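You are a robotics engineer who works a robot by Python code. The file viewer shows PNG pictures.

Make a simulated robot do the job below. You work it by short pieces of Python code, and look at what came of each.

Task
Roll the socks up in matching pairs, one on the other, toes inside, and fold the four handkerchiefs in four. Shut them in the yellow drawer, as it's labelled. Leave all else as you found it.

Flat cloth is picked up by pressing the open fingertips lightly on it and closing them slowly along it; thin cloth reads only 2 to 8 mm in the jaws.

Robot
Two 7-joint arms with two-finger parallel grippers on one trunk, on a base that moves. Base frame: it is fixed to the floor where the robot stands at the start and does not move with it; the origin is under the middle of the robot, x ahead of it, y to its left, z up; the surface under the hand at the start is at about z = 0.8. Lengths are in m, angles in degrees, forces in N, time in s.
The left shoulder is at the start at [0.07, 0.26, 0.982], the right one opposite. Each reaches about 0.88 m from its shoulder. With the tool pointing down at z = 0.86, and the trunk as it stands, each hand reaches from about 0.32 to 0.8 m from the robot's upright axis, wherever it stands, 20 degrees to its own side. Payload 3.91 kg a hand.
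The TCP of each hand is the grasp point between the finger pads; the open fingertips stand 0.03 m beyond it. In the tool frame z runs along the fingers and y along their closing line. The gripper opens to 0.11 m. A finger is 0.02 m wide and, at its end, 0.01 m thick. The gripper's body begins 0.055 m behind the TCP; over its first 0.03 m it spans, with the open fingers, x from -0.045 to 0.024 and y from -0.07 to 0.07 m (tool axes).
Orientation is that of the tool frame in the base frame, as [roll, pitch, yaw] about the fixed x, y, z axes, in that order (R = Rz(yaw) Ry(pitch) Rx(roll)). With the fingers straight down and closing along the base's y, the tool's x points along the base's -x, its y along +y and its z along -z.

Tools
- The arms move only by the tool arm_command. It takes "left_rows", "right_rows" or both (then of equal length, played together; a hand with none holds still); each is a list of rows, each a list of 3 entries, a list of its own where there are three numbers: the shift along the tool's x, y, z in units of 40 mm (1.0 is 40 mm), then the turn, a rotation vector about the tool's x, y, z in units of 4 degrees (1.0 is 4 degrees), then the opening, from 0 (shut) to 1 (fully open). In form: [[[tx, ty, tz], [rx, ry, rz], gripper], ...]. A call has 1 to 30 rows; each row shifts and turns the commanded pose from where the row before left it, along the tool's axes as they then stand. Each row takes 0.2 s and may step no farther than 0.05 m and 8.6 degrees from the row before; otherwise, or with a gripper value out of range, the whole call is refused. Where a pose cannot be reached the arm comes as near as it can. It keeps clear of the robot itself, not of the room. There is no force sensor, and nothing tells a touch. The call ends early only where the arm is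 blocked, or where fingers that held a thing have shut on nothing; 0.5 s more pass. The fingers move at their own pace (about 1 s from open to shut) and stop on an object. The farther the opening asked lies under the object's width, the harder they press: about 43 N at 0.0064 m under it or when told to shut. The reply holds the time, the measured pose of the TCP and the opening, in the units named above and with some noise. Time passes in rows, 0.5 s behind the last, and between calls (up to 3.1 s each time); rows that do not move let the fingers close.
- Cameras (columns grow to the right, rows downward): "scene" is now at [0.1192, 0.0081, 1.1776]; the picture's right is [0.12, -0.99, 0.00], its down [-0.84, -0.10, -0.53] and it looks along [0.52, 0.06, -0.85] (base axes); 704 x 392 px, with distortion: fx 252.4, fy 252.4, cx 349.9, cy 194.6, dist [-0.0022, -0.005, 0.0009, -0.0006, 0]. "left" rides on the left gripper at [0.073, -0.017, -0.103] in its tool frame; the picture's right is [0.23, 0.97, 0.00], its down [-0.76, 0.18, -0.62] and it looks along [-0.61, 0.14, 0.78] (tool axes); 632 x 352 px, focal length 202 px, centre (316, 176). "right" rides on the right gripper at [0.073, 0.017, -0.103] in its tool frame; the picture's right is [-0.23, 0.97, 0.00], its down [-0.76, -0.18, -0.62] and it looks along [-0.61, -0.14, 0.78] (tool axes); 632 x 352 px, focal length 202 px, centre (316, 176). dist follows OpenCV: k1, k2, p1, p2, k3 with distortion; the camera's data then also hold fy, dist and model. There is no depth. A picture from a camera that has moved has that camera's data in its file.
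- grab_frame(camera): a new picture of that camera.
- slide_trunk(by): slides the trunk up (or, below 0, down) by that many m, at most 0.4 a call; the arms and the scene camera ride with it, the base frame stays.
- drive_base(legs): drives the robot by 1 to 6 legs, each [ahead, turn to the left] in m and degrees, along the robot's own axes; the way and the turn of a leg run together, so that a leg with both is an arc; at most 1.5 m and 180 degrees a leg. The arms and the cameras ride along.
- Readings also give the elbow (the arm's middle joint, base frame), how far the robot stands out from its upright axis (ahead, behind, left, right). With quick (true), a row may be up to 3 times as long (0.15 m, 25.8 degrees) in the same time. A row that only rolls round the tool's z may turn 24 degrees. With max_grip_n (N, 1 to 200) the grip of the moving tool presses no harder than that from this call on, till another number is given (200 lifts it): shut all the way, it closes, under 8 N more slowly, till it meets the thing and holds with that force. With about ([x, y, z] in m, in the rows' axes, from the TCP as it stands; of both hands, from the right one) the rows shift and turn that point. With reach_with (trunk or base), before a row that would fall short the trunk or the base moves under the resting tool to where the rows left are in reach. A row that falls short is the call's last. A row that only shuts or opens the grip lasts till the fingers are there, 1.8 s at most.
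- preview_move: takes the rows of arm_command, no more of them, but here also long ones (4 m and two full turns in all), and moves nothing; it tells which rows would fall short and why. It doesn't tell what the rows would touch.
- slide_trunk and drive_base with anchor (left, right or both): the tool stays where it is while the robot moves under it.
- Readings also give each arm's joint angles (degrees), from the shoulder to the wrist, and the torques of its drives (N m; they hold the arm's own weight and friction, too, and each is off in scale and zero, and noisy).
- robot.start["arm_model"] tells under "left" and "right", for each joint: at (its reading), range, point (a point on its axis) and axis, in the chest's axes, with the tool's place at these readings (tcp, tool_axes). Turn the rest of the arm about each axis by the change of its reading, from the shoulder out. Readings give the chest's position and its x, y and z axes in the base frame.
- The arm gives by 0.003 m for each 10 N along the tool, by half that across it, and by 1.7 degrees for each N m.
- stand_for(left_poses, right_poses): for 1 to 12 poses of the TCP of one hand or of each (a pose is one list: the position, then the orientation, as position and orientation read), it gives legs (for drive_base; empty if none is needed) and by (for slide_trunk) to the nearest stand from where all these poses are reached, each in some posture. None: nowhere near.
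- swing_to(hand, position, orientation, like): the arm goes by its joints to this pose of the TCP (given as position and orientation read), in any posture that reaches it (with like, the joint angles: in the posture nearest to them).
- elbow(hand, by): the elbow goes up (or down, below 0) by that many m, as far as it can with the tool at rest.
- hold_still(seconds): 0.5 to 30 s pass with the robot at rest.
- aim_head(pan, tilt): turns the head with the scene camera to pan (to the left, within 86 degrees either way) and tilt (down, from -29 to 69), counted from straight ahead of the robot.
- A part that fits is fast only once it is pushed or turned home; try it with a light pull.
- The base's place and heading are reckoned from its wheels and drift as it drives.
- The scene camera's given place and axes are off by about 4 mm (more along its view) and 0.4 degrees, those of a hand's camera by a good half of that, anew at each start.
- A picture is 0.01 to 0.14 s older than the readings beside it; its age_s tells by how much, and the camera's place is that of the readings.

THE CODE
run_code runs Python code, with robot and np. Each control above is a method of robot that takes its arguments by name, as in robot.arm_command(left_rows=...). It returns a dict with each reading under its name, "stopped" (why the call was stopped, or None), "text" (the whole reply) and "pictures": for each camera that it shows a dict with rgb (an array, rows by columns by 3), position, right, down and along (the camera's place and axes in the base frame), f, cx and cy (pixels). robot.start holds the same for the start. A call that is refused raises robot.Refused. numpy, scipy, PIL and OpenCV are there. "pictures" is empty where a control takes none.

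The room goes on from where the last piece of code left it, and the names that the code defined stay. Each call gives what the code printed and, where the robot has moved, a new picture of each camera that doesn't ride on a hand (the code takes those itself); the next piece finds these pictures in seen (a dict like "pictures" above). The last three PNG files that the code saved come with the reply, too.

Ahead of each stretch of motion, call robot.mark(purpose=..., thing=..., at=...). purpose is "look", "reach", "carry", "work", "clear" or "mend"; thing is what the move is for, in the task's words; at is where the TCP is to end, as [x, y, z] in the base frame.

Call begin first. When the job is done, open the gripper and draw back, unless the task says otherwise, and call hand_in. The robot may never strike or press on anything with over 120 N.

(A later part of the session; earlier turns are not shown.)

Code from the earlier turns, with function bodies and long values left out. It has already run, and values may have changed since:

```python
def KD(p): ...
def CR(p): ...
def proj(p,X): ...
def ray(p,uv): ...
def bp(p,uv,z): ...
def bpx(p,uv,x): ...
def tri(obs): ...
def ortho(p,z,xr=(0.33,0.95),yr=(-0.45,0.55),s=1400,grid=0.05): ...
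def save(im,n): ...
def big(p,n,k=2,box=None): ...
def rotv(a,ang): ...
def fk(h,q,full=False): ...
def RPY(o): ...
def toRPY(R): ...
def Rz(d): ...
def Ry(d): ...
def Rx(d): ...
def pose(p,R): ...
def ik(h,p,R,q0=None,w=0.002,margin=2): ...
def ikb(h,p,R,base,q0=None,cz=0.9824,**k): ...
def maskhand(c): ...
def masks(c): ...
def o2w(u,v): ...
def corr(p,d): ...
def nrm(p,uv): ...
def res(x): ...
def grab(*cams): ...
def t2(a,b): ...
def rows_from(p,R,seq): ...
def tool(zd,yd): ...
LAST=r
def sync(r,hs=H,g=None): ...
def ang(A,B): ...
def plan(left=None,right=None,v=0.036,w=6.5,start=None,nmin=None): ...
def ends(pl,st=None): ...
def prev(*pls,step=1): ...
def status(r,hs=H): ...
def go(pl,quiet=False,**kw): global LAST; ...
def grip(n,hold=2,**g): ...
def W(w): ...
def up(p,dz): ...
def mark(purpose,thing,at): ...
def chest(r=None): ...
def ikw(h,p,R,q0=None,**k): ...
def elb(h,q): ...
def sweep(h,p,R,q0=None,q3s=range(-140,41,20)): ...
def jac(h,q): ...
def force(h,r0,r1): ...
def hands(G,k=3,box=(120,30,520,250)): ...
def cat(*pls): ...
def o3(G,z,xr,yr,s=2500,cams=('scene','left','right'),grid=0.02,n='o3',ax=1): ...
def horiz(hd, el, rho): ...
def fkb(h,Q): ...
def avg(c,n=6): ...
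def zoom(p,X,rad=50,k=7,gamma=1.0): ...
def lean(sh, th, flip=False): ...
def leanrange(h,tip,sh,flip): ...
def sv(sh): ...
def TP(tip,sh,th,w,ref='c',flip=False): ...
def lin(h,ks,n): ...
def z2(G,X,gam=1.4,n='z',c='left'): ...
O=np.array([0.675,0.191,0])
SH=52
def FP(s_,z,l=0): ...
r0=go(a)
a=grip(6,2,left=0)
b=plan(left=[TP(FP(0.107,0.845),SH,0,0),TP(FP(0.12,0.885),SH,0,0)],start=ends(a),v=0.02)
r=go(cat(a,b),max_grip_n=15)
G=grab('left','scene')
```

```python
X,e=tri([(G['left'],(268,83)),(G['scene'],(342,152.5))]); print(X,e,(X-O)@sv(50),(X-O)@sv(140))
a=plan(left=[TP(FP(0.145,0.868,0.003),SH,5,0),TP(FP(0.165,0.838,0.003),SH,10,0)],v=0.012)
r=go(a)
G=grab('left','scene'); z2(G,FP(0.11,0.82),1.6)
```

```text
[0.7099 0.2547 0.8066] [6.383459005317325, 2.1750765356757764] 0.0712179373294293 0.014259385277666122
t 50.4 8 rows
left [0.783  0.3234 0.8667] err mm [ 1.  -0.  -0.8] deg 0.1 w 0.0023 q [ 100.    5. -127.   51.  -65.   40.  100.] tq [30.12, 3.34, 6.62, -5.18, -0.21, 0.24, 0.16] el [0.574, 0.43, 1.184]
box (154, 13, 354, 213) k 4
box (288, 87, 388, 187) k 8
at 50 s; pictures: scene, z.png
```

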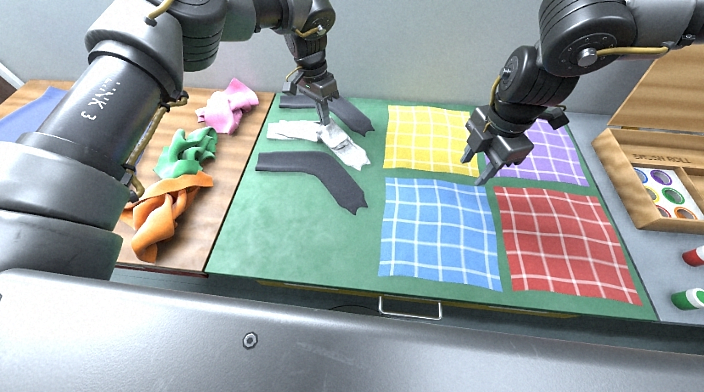

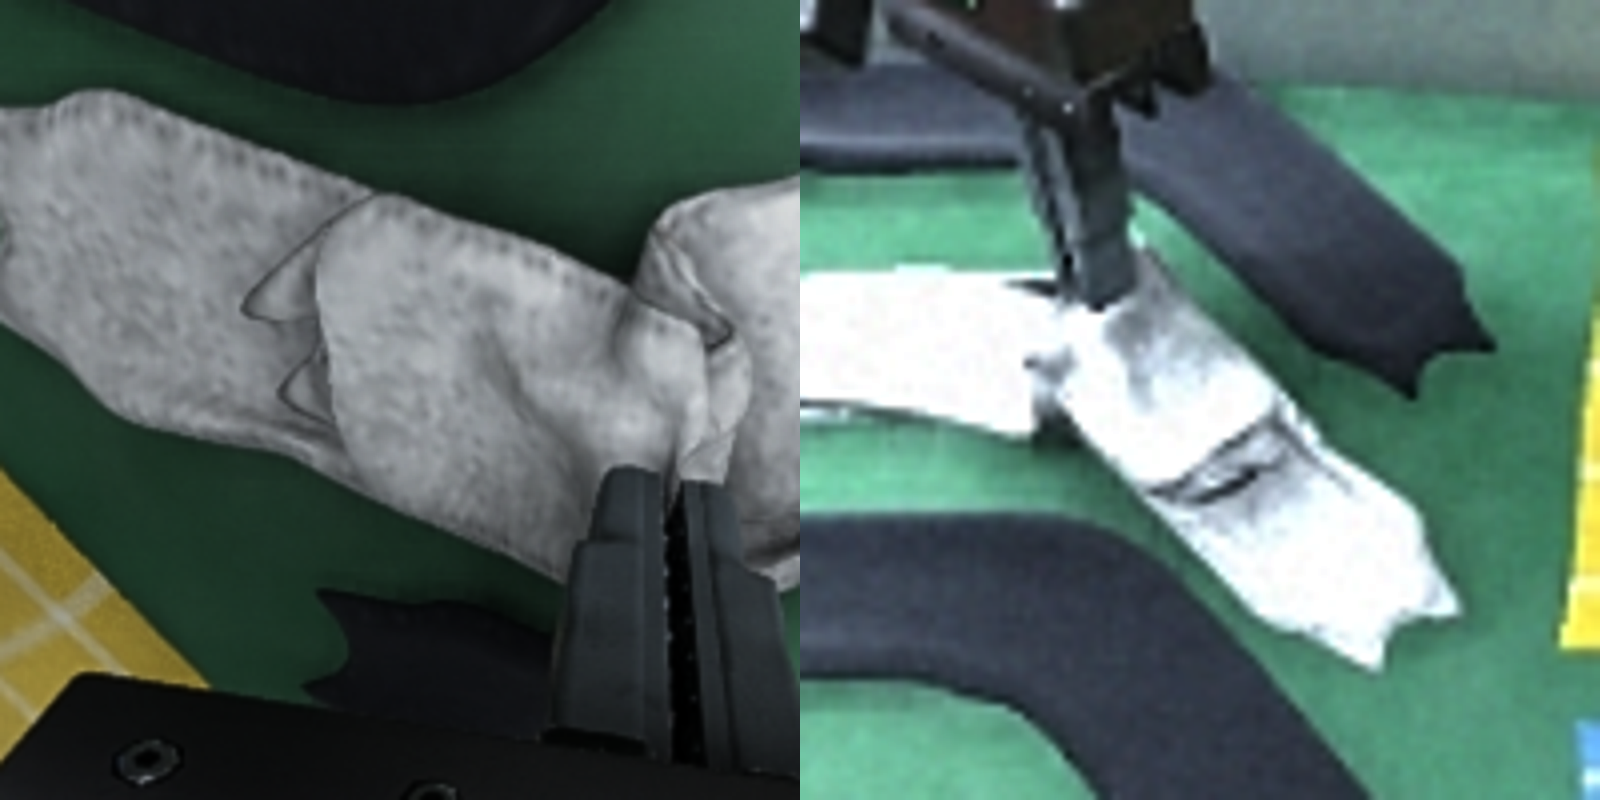

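```python
a=lin('left',[TP(FP(0.163,0.826,0.003),SH,8,0.0),TP(FP(0.16,0.826,0.003),SH,6,0.026)],[2,3])
b=plan(left=[TP(FP(0.155,0.852,0.003),SH,3,0.026),TP(FP(0.11,0.855,0.003),SH,0,0.015),TP(FP(0.092,0.84,0.003),SH,0,0.013)],start=ends(a),v=0.025)
r=go(cat(a,b),max_grip_n=200)
G=grab('left','scene'); z2(G,FP(0.09,0.82),1.6); o3(G,0.81,(0.64,0.86),(0.15,0.40),s=3000,cams=('scene','left'))
```

```text
t 53.1 11 rows
left [0.7328 0.264  0.8696] err mm [ 1.   0.6 -0.4] deg 0.1 w 0.0125 q [ 103.    4. -119.   74.  -67.   20.  120.] tq [27.47, 3.74, 8.12, -4.44, -0.14, 0.23, 0.11] el [0.57, 0.427, 1.208]
box (211, 32, 411, 232) k 4
box (293, 91, 393, 191) k 8
at 53 s; pictures: scene, z.png, o3.png
```

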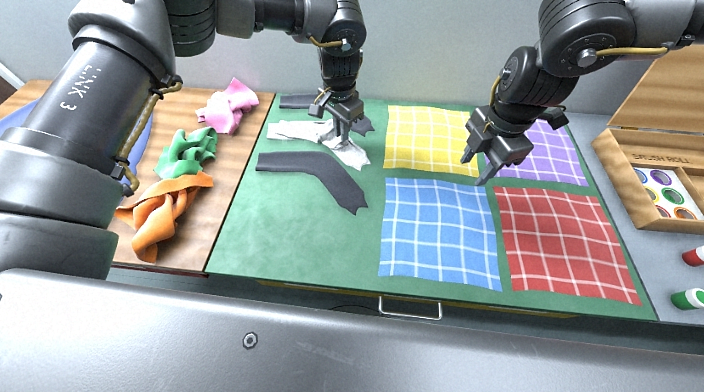

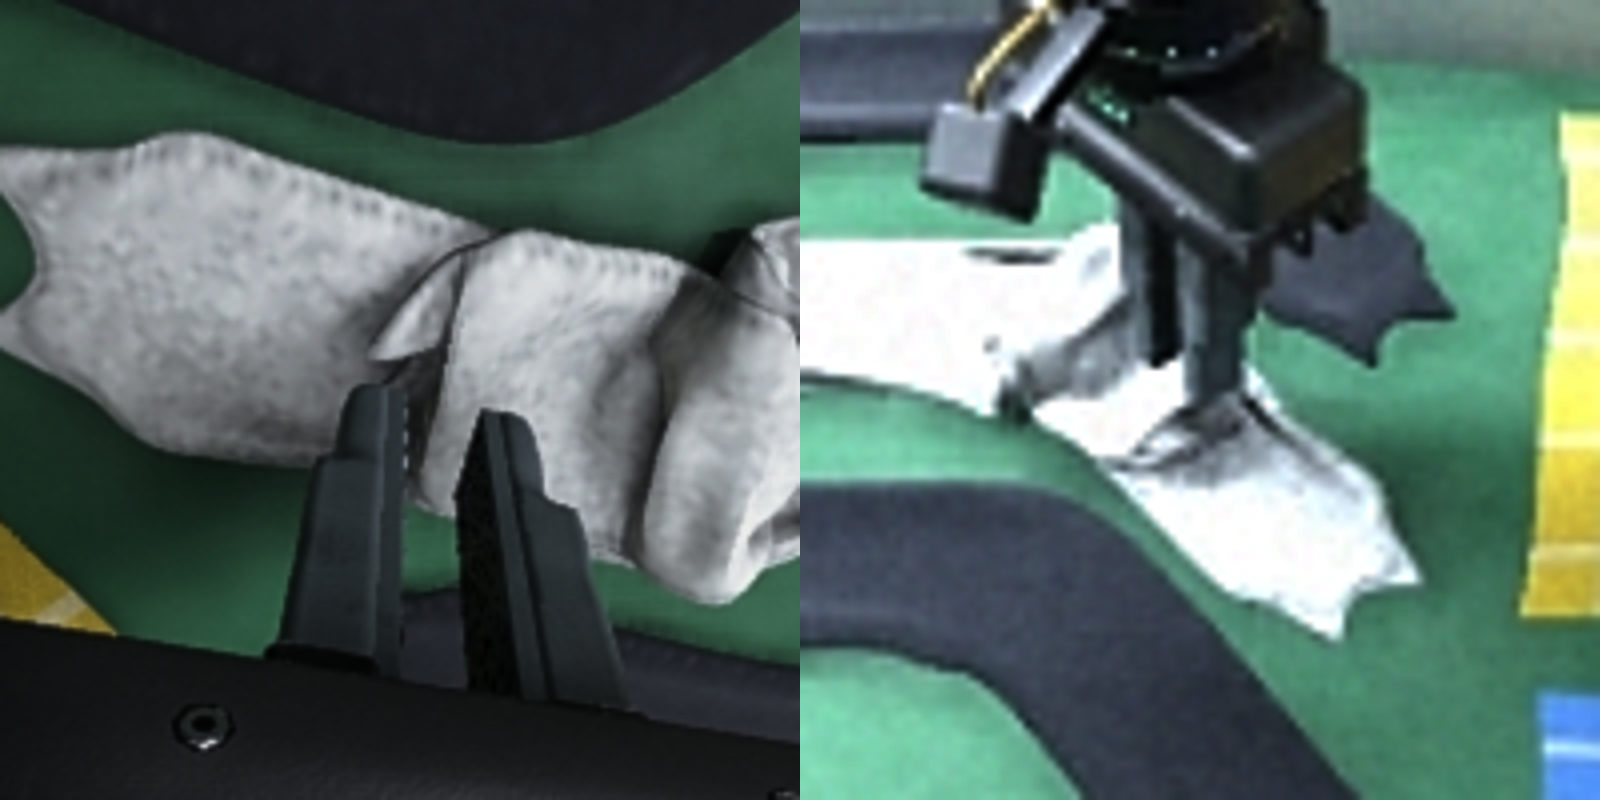

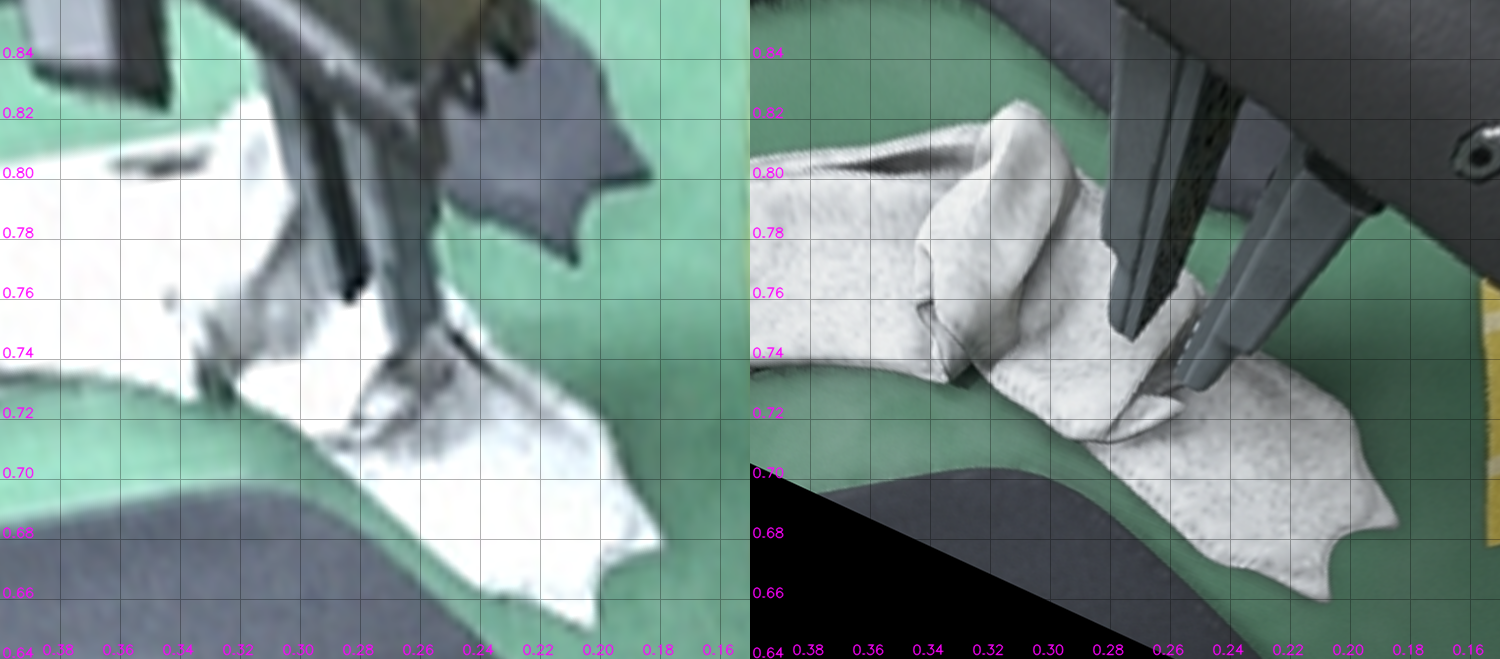

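```python
a=plan(left=[TP(FP(0.104,0.82,0.005),SH,0,0.004),TP(FP(0.104,0.8075,0.005),SH,0,0.004)],v=0.008)
b=plan(left=[TP(FP(0.03,0.8075,0.002),SH,0,0.004)],start=ends(a),v=0.01)
r0=LAST; r=go(cat(a,b)); print(force('left',r0,r))
G=grab('left','scene'); z2(G,FP(0.06,0.82),1.6); o3(G,0.81,(0.64,0.86),(0.15,0.40),s=3000,cams=('scene','left'))
```

```text
t 56.4 15 rows
left [0.6945 0.2158 0.8366] err mm [ 1.7  0.5 -0.9] deg 0.2 w 0.004 q [ 100.    1. -116.   80.  -66.   14.  129.] tq [25.35, 2.74, 9.34, -4.18, -0.25, 0.27, 0.11] el [0.574, 0.404, 1.187]
[0.6245 2.5024 2.9046]
box (254, 61, 454, 261) k 4
box (300, 97, 400, 197) k 8
at 57 s; pictures: scene, z.png, o3.png
```

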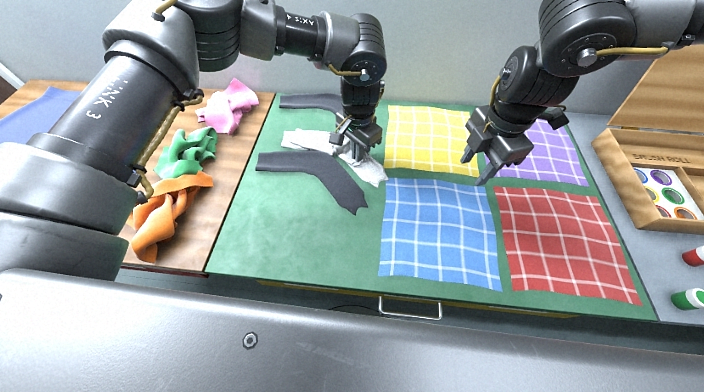

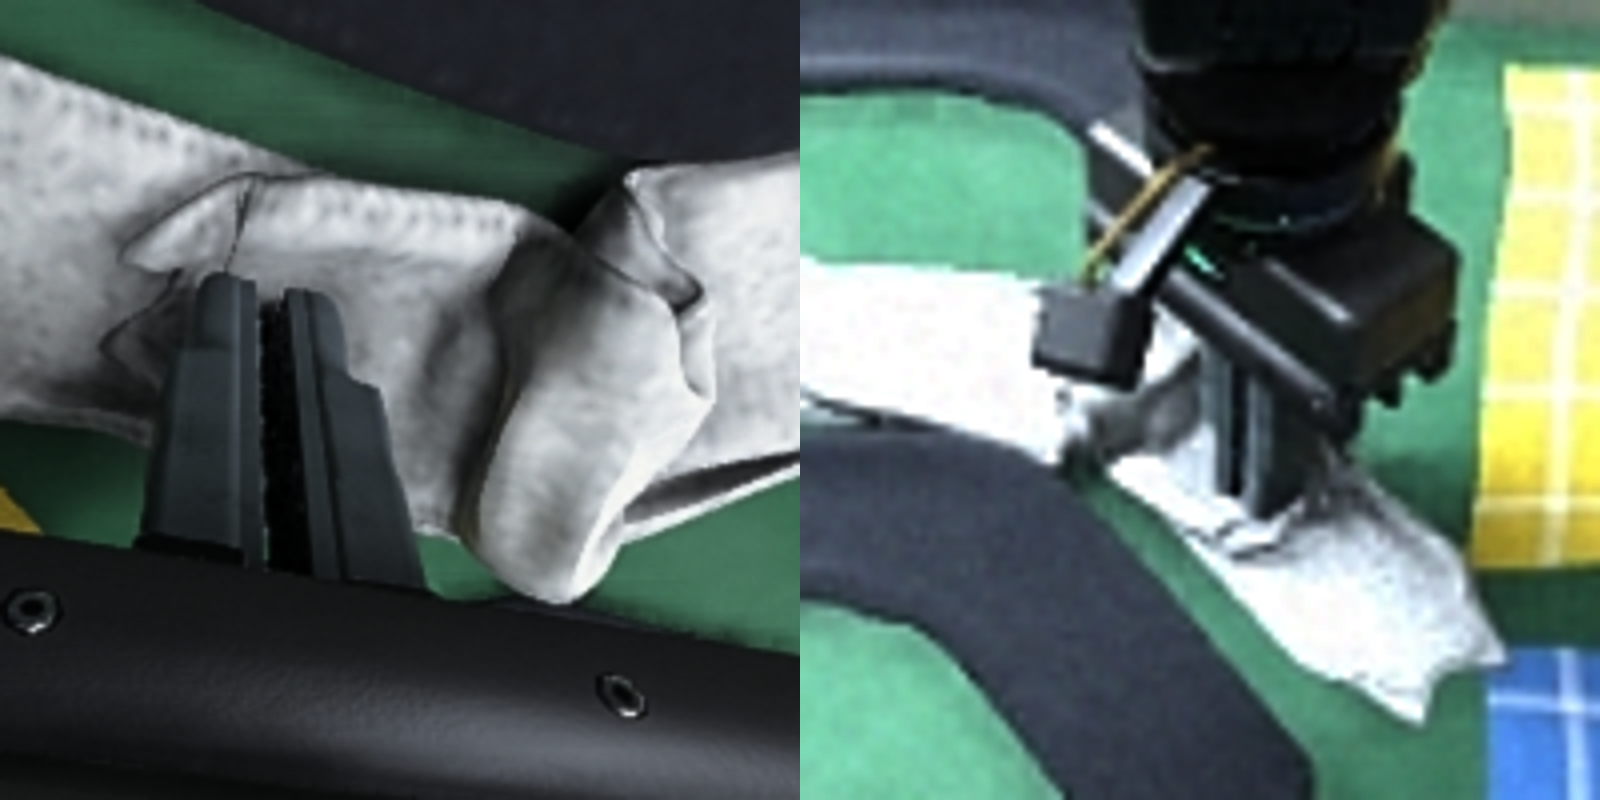

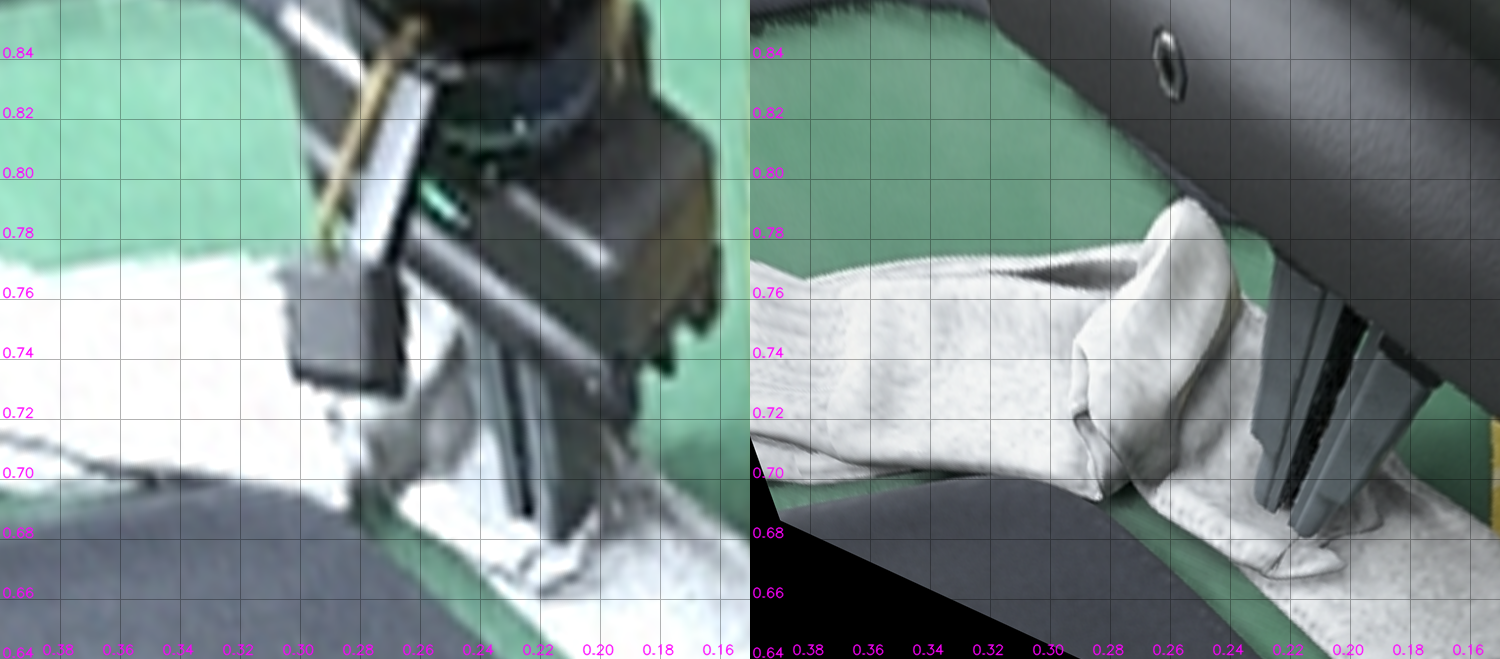

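```python
k0=FP(0.034,0.8075,0.002)
a=lin('left',[TP(up(k0,.014),SH,0,.004),TP(up(k0,.014),SH,0,.024),TP(up(k0,.0005),SH,0,.024),TP(up(k0,.0005),SH,0,0),TP(up(k0,.0005),SH,0,0),TP(up(k0,.022),SH,0,0)],[2,2,3,4,1,3])
r=go(a)
G=grab('left','scene'); z2(G,FP(0.0,0.82),1.6); o3(G,0.805,(0.58,0.80),(0.09,0.34),s=3000,cams=('scene','left'))
```

```text
t 61.1 15 rows
left [0.6969 0.2185 0.8587] err mm [ 1.6  0.2 -0.8] deg 0.2 w 0.002 q [ 103.    1. -117.   80.  -66.   17.  129.] tq [25.52, 3.15, 8.84, -4.25, -0.16, 0.09, 0.09] el [0.571, 0.406, 1.204]
box (170, 26, 370, 226) k 4
box (315, 111, 415, 211) k 8
at 61 s; pictures: scene, z.png, o3.png
```

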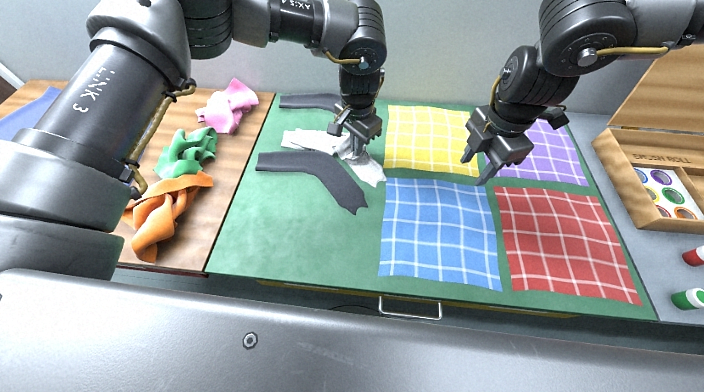

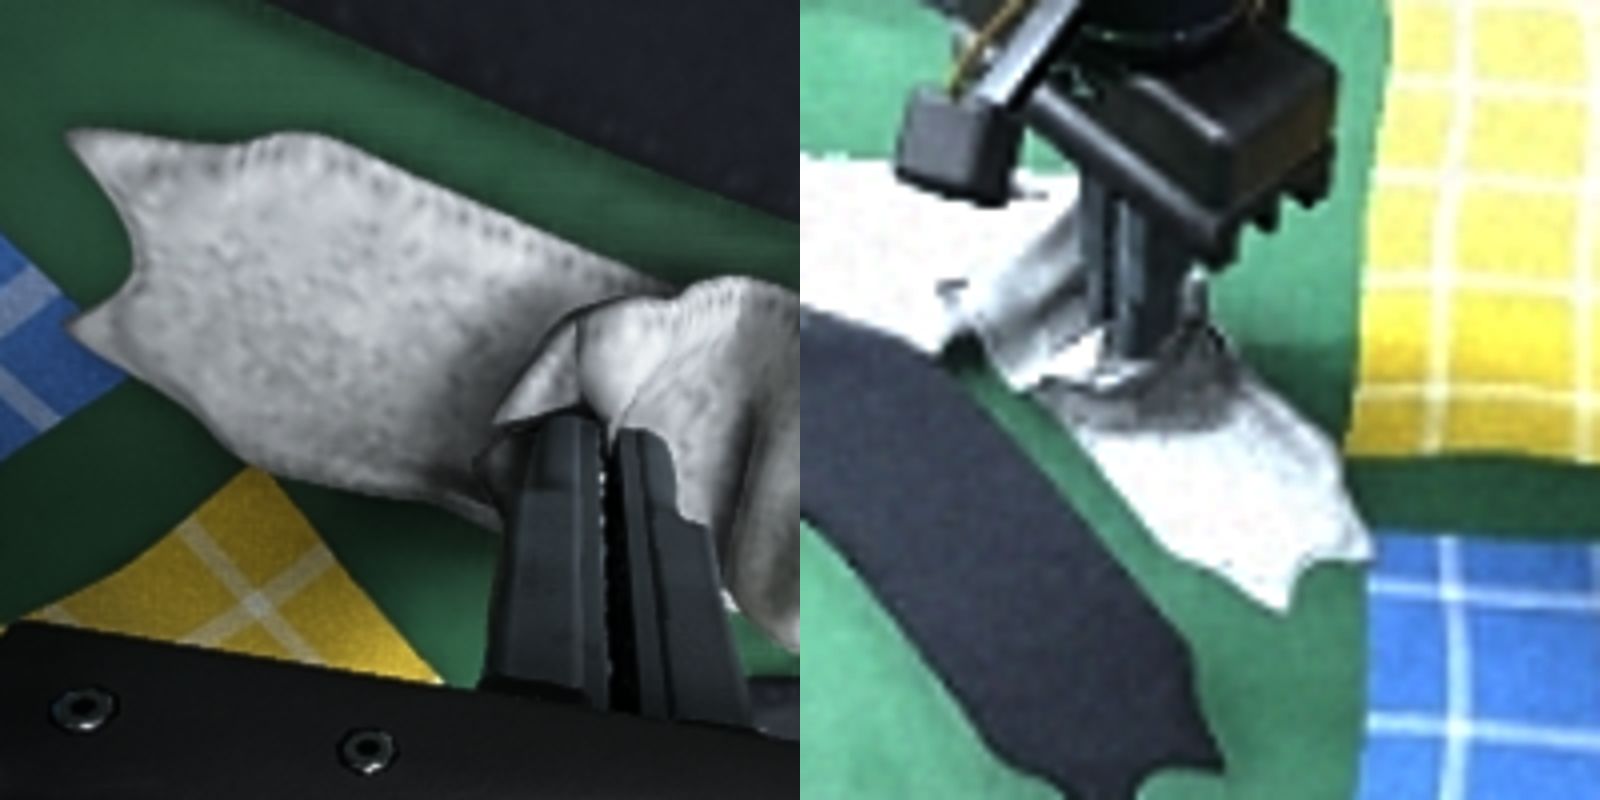

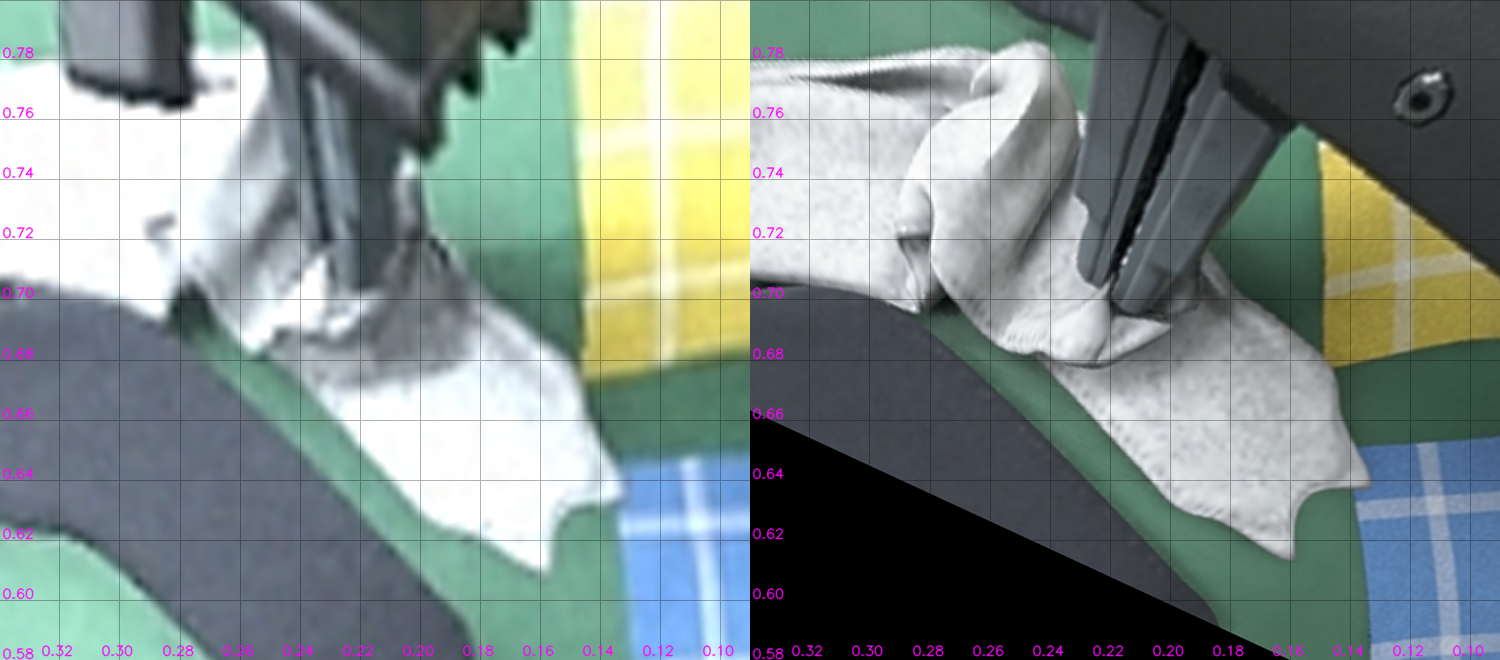

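```python
O=np.array([0.627,0.146,0])
a=plan(left=[TP(FP(0.03,0.828),SH,0,0),TP(FP(0.018,0.822),SH,0,0),TP(FP(0.022,0.811),SH,0,0)],v=0.02)
r=go(a)
G=grab('left','scene'); z2(G,FP(0.05,0.81),1.6); o3(G,0.808,(0.58,0.84),(0.09,0.46),s=2100,cams=('scene','left'))
```

```text
t 62.9 7 rows
left [0.6426 0.163  0.84  ] err mm [ 1.5  0.1 -1. ] deg 0.2 w 0.002 q [ 100.   -3. -112.   87.  -68.   11.  140.] tq [24.67, 4.05, 9.59, -3.46, -0.13, 0.02, 0.13] el [0.573, 0.374, 1.188]
box (250, 49, 450, 249) k 4
box (317, 118, 417, 218) k 8
at 63 s; pictures: scene, z.png, o3.png
```

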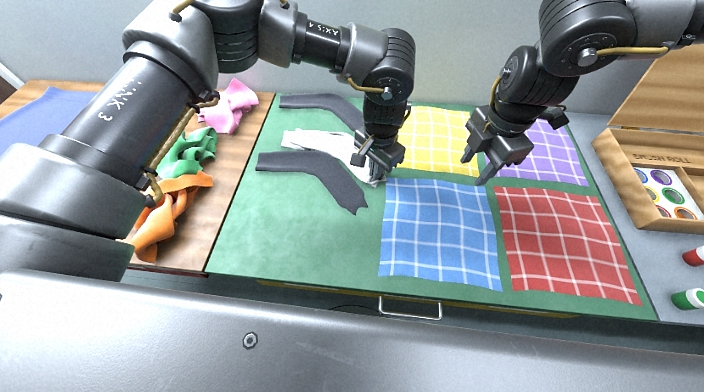

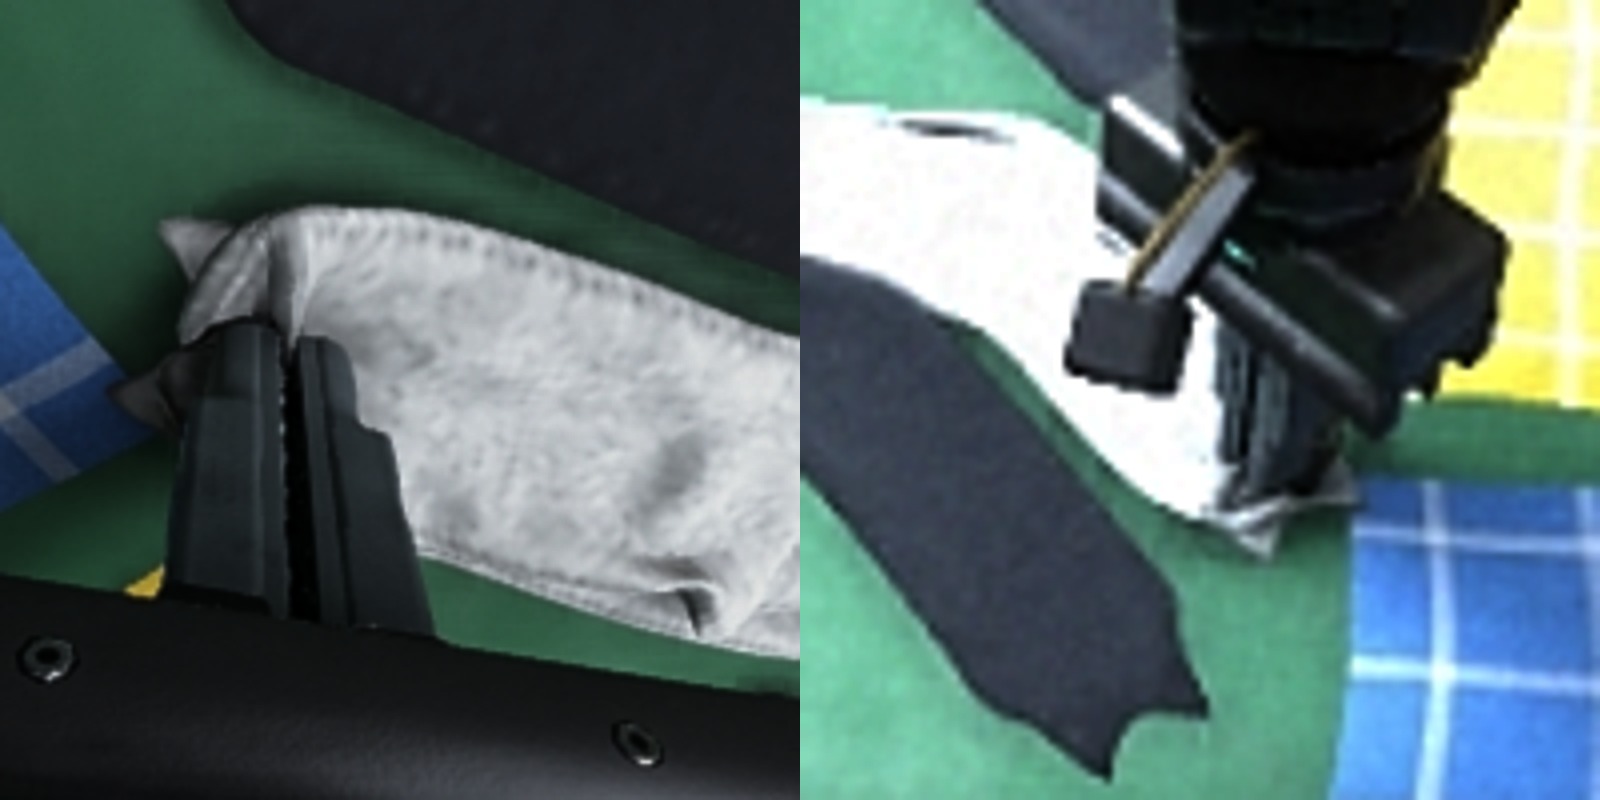

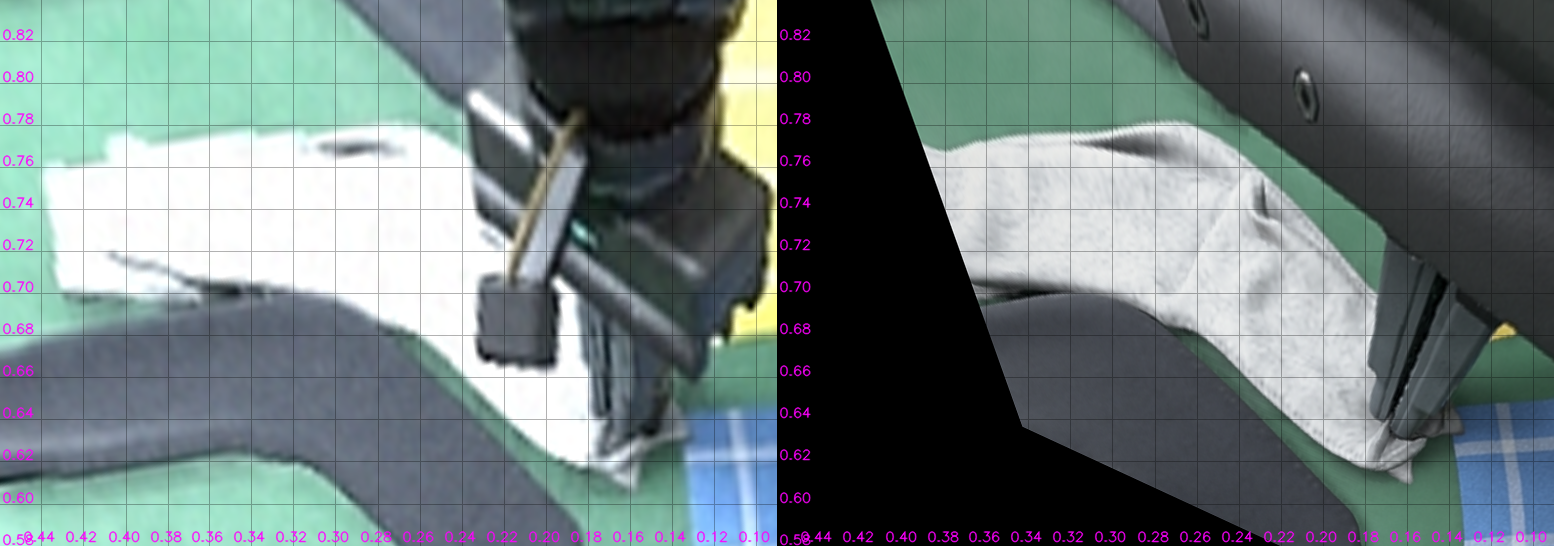

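```python
sync(r,['left'])
Bp=FP(0.036,0.8045,0.008)
a=lin('left',[TP(FP(0.023,0.813,0.002),SH,0,.012),TP(FP(0.036,0.83,0.006),SH,-4,.03,'B'),TP(up(Bp,.02),SH,-7,.04,'B'),TP(Bp,SH,-7,.04,'B')],[2,3,2,4])
mark('work','white socks',a['left'][-1][0])
r0=LAST; r=go(a); print(force('left',r0,r))
G=grab('left','scene'); z2(G,FP(0.02,0.81),1.3)
```

```text
t 65.6 11 rows
left [0.6296 0.16   0.8342] err mm [ 0.1 -0.2  2.4] deg 0.1 w 0.0399 q [ 101.   -7. -114.   90.  -70.    7.  146.] tq [20.28, 3.9, 7.97, -3.0, -0.1, 0.2, 0.12] el [0.569, 0.348, 1.192]
[-0.0803 -0.0663  9.8442]
box (219, 54, 419, 254) k 4
box (325, 125, 425, 225) k 8
at 66 s; pictures: scene, z.png
```

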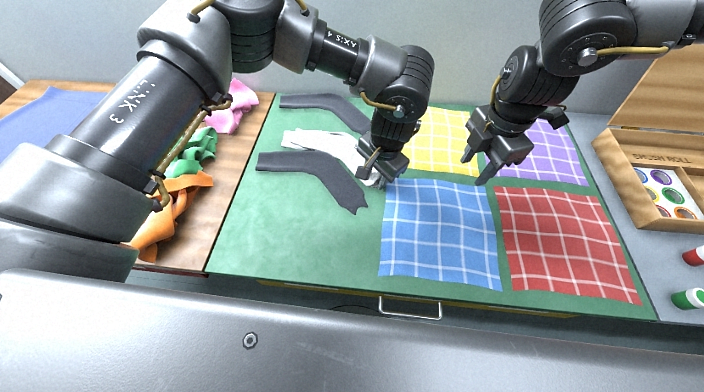

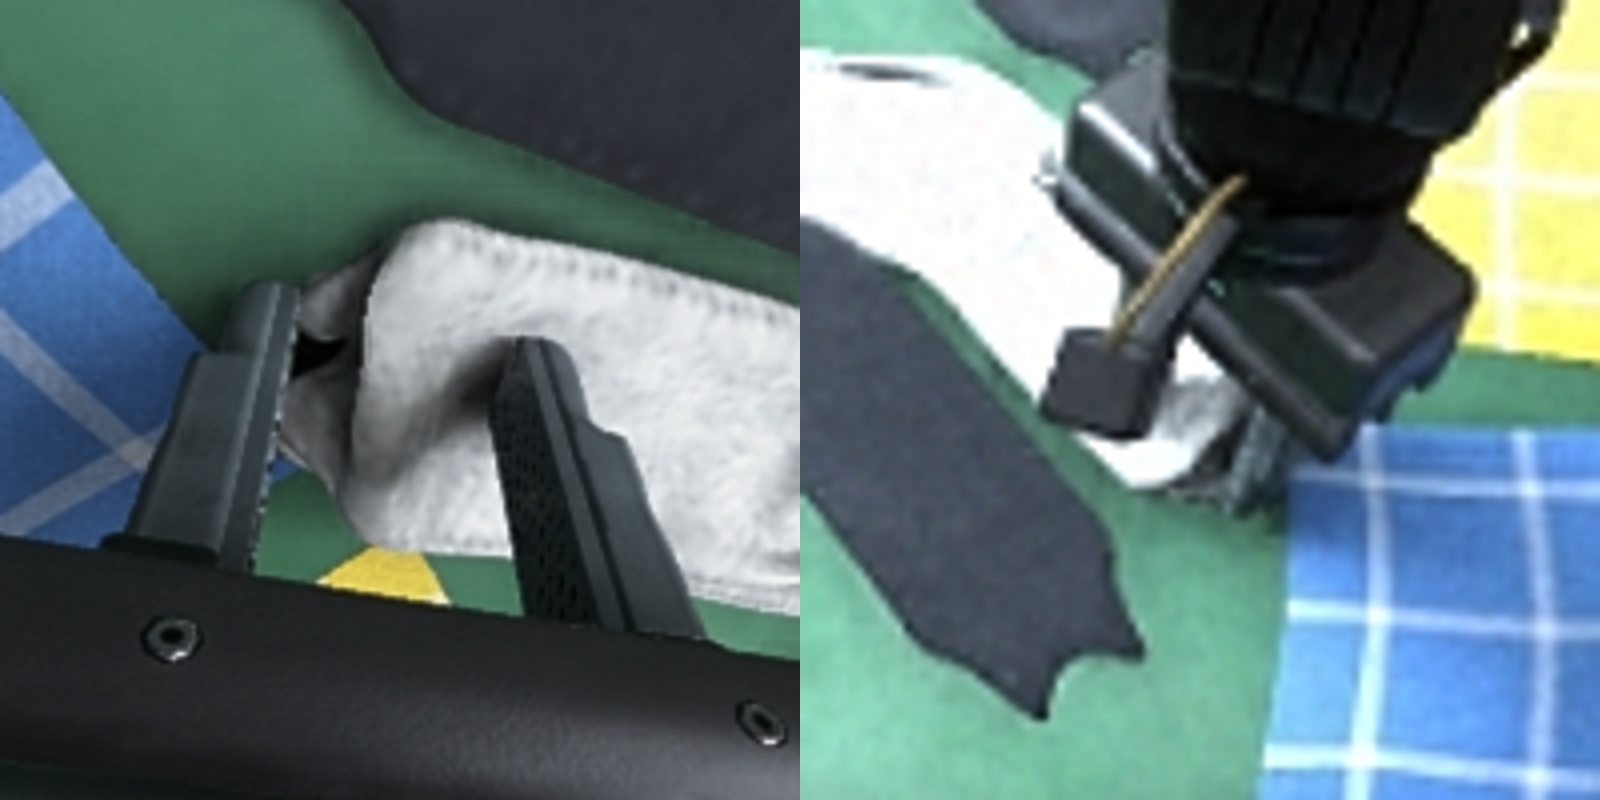

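```python
ZT=0.8005
Bp=FP(0.036,0.804,0.008)
a=lin('left',[TP(Bp,SH,-5,.03,'B'),TP(Bp,SH,-9,.012,'B'),TP(Bp,SH,-12,0,'B'),TP(Bp,SH,-12,0,'B')],[2,3,3,1])
b=plan(left=[TP(FP(0.042,0.835,0.006),SH,5,0)],start=ends(a),v=0.012)
r=go(cat(a,b))
G=grab('left','scene'); z2(G,FP(0.04,0.82),1.3)
```

```text
t 68.7 14 rows
left [0.6515 0.1848 0.8655] err mm [0.5 0.7 0.6] deg 0.1 w 0.004 q [ 102.    2. -110.   88.  -67.   16.  136.] tq [24.52, 3.26, 10.23, -3.81, -0.03, 0.38, 0.09] el [0.572, 0.412, 1.2]
box (213, 38, 413, 238) k 4
box (320, 118, 420, 218) k 8
at 69 s; pictures: scene, z.png
```

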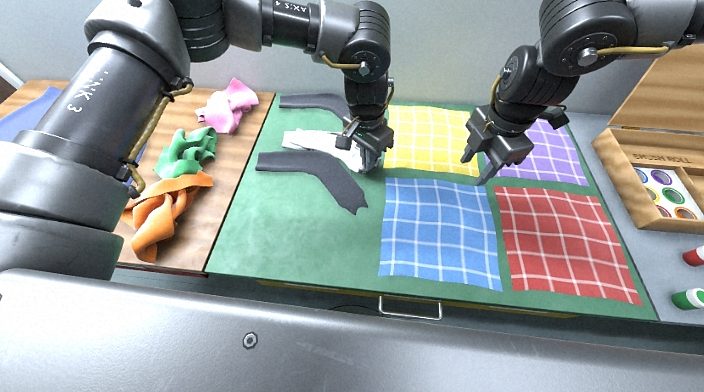

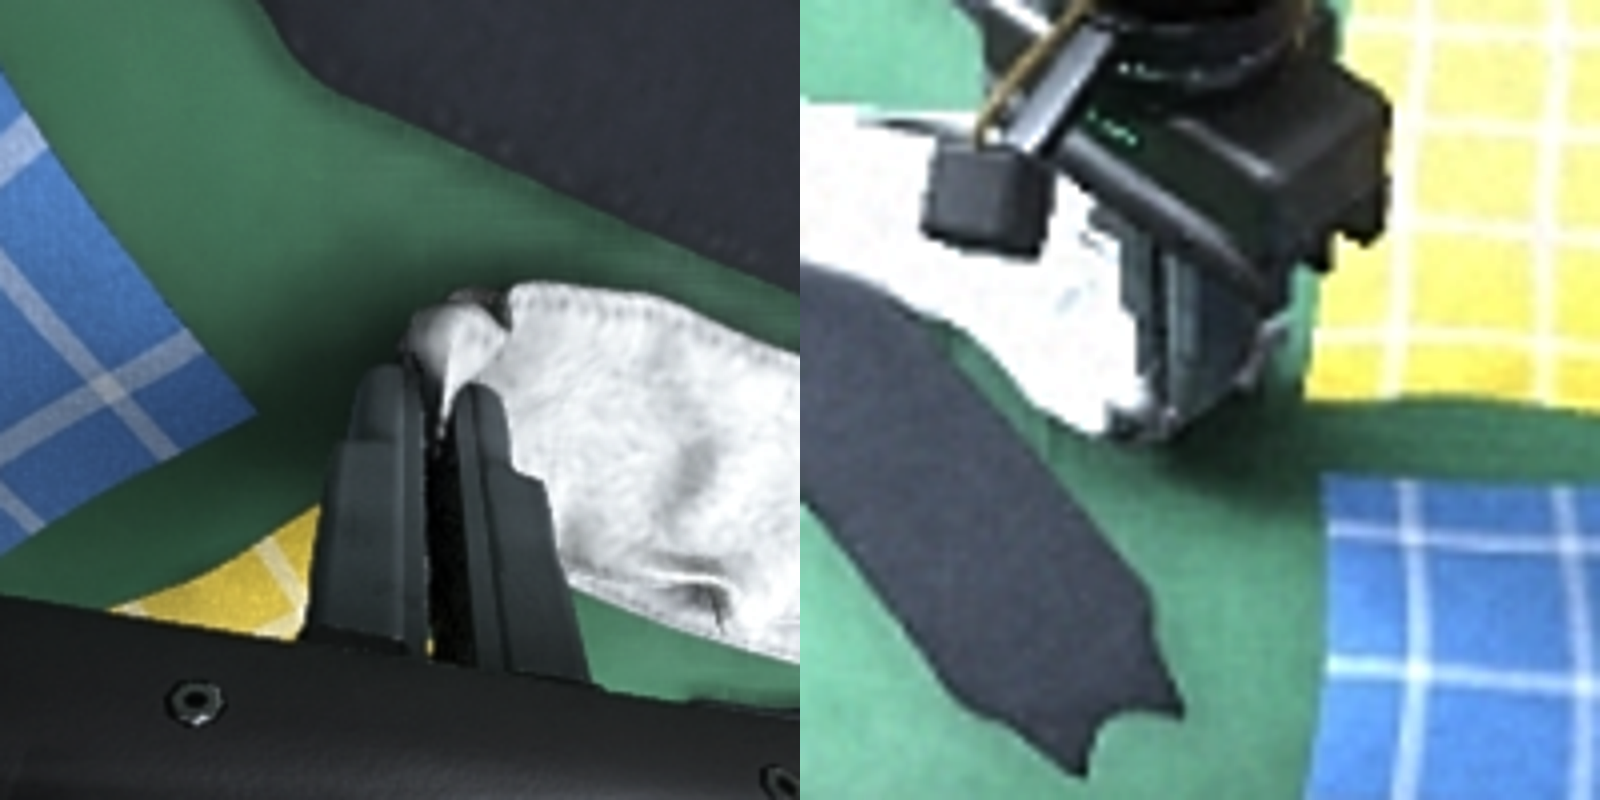

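```python
a=plan(left=[TP(FP(0.062,0.84,0.005),SH,28,0),TP(FP(0.083,0.824,0.004),SH,48,0)],v=0.012)
r=go(a)
G=grab('left','scene'); z2(G,FP(0.07,0.82),1.5)
```

```text
t 74.8 9 rows
left [0.6914 0.23   0.8438] err mm [ 0.4  0.3 -0.3] deg 0.2 w 0.004 q [  90.   11. -114.   59.  -55.   59.  108.] tq [29.03, 2.74, 8.98, -3.42, 0.01, 1.17, 0.15] el [0.572, 0.472, 1.12]
box (208, 37, 408, 237) k 4
box (312, 111, 412, 211) k 8
at 75 s; pictures: scene, z.png
```

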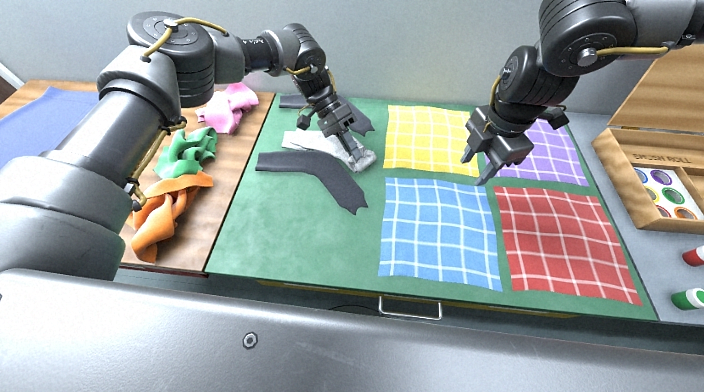

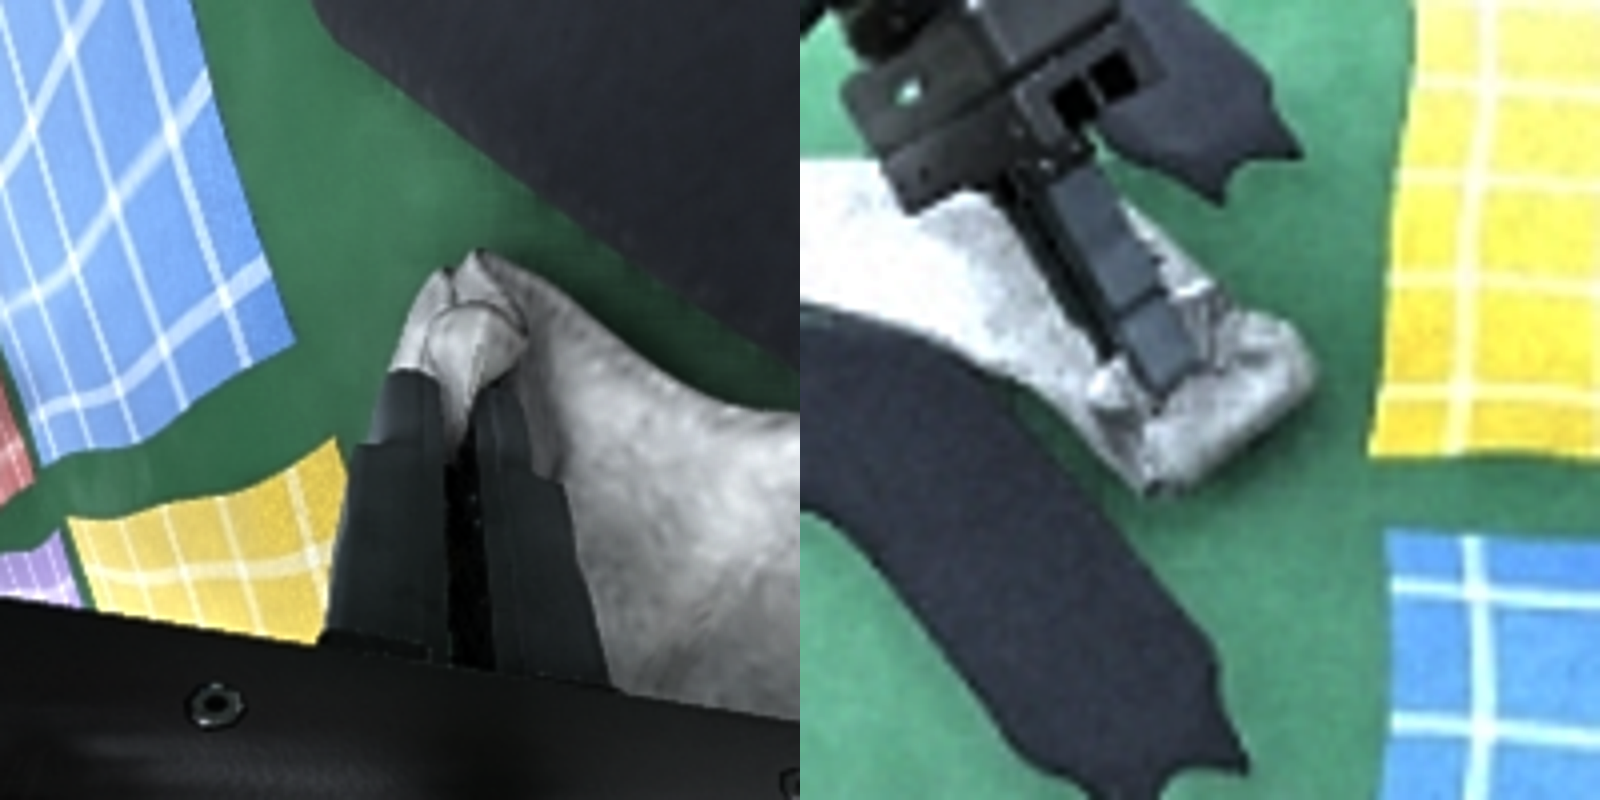

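```python
k=FP(0.097,0.819,0.004)
ax=-lean(SH,48)[:,2]
a=lin('left',[TP(k,SH,46,0,'B'),TP(k,SH,46,.016,'B'),TP(k+sv(SH)*0.022+[0,0,.006],SH,46,.02,'B'),TP(k+sv(SH)*0.03+[0,0,.035],SH,36,.035,'B')],[2,3,3,3])
r=go(a)
G=grab('left','scene'); z2(G,FP(0.08,0.82),1.5); o3(G,0.815,(0.60,0.82),(0.12,0.37),s=3000,cams=('scene','left'))
```

```text
t 78.9 11 rows
left [0.7062 0.2489 0.8885] err mm [-0.7 -0.4 -0.1] deg 0.5 w 0.0353 q [  98.   12. -114.   65.  -60.   51.  110.] tq [28.19, 2.6, 9.4, -3.78, 0.07, 0.81, 0.15] el [0.569, 0.478, 1.172]
box (216, 17, 416, 217) k 4
box (309, 109, 409, 209) k 8
at 79 s; pictures: scene, z.png, o3.png
```

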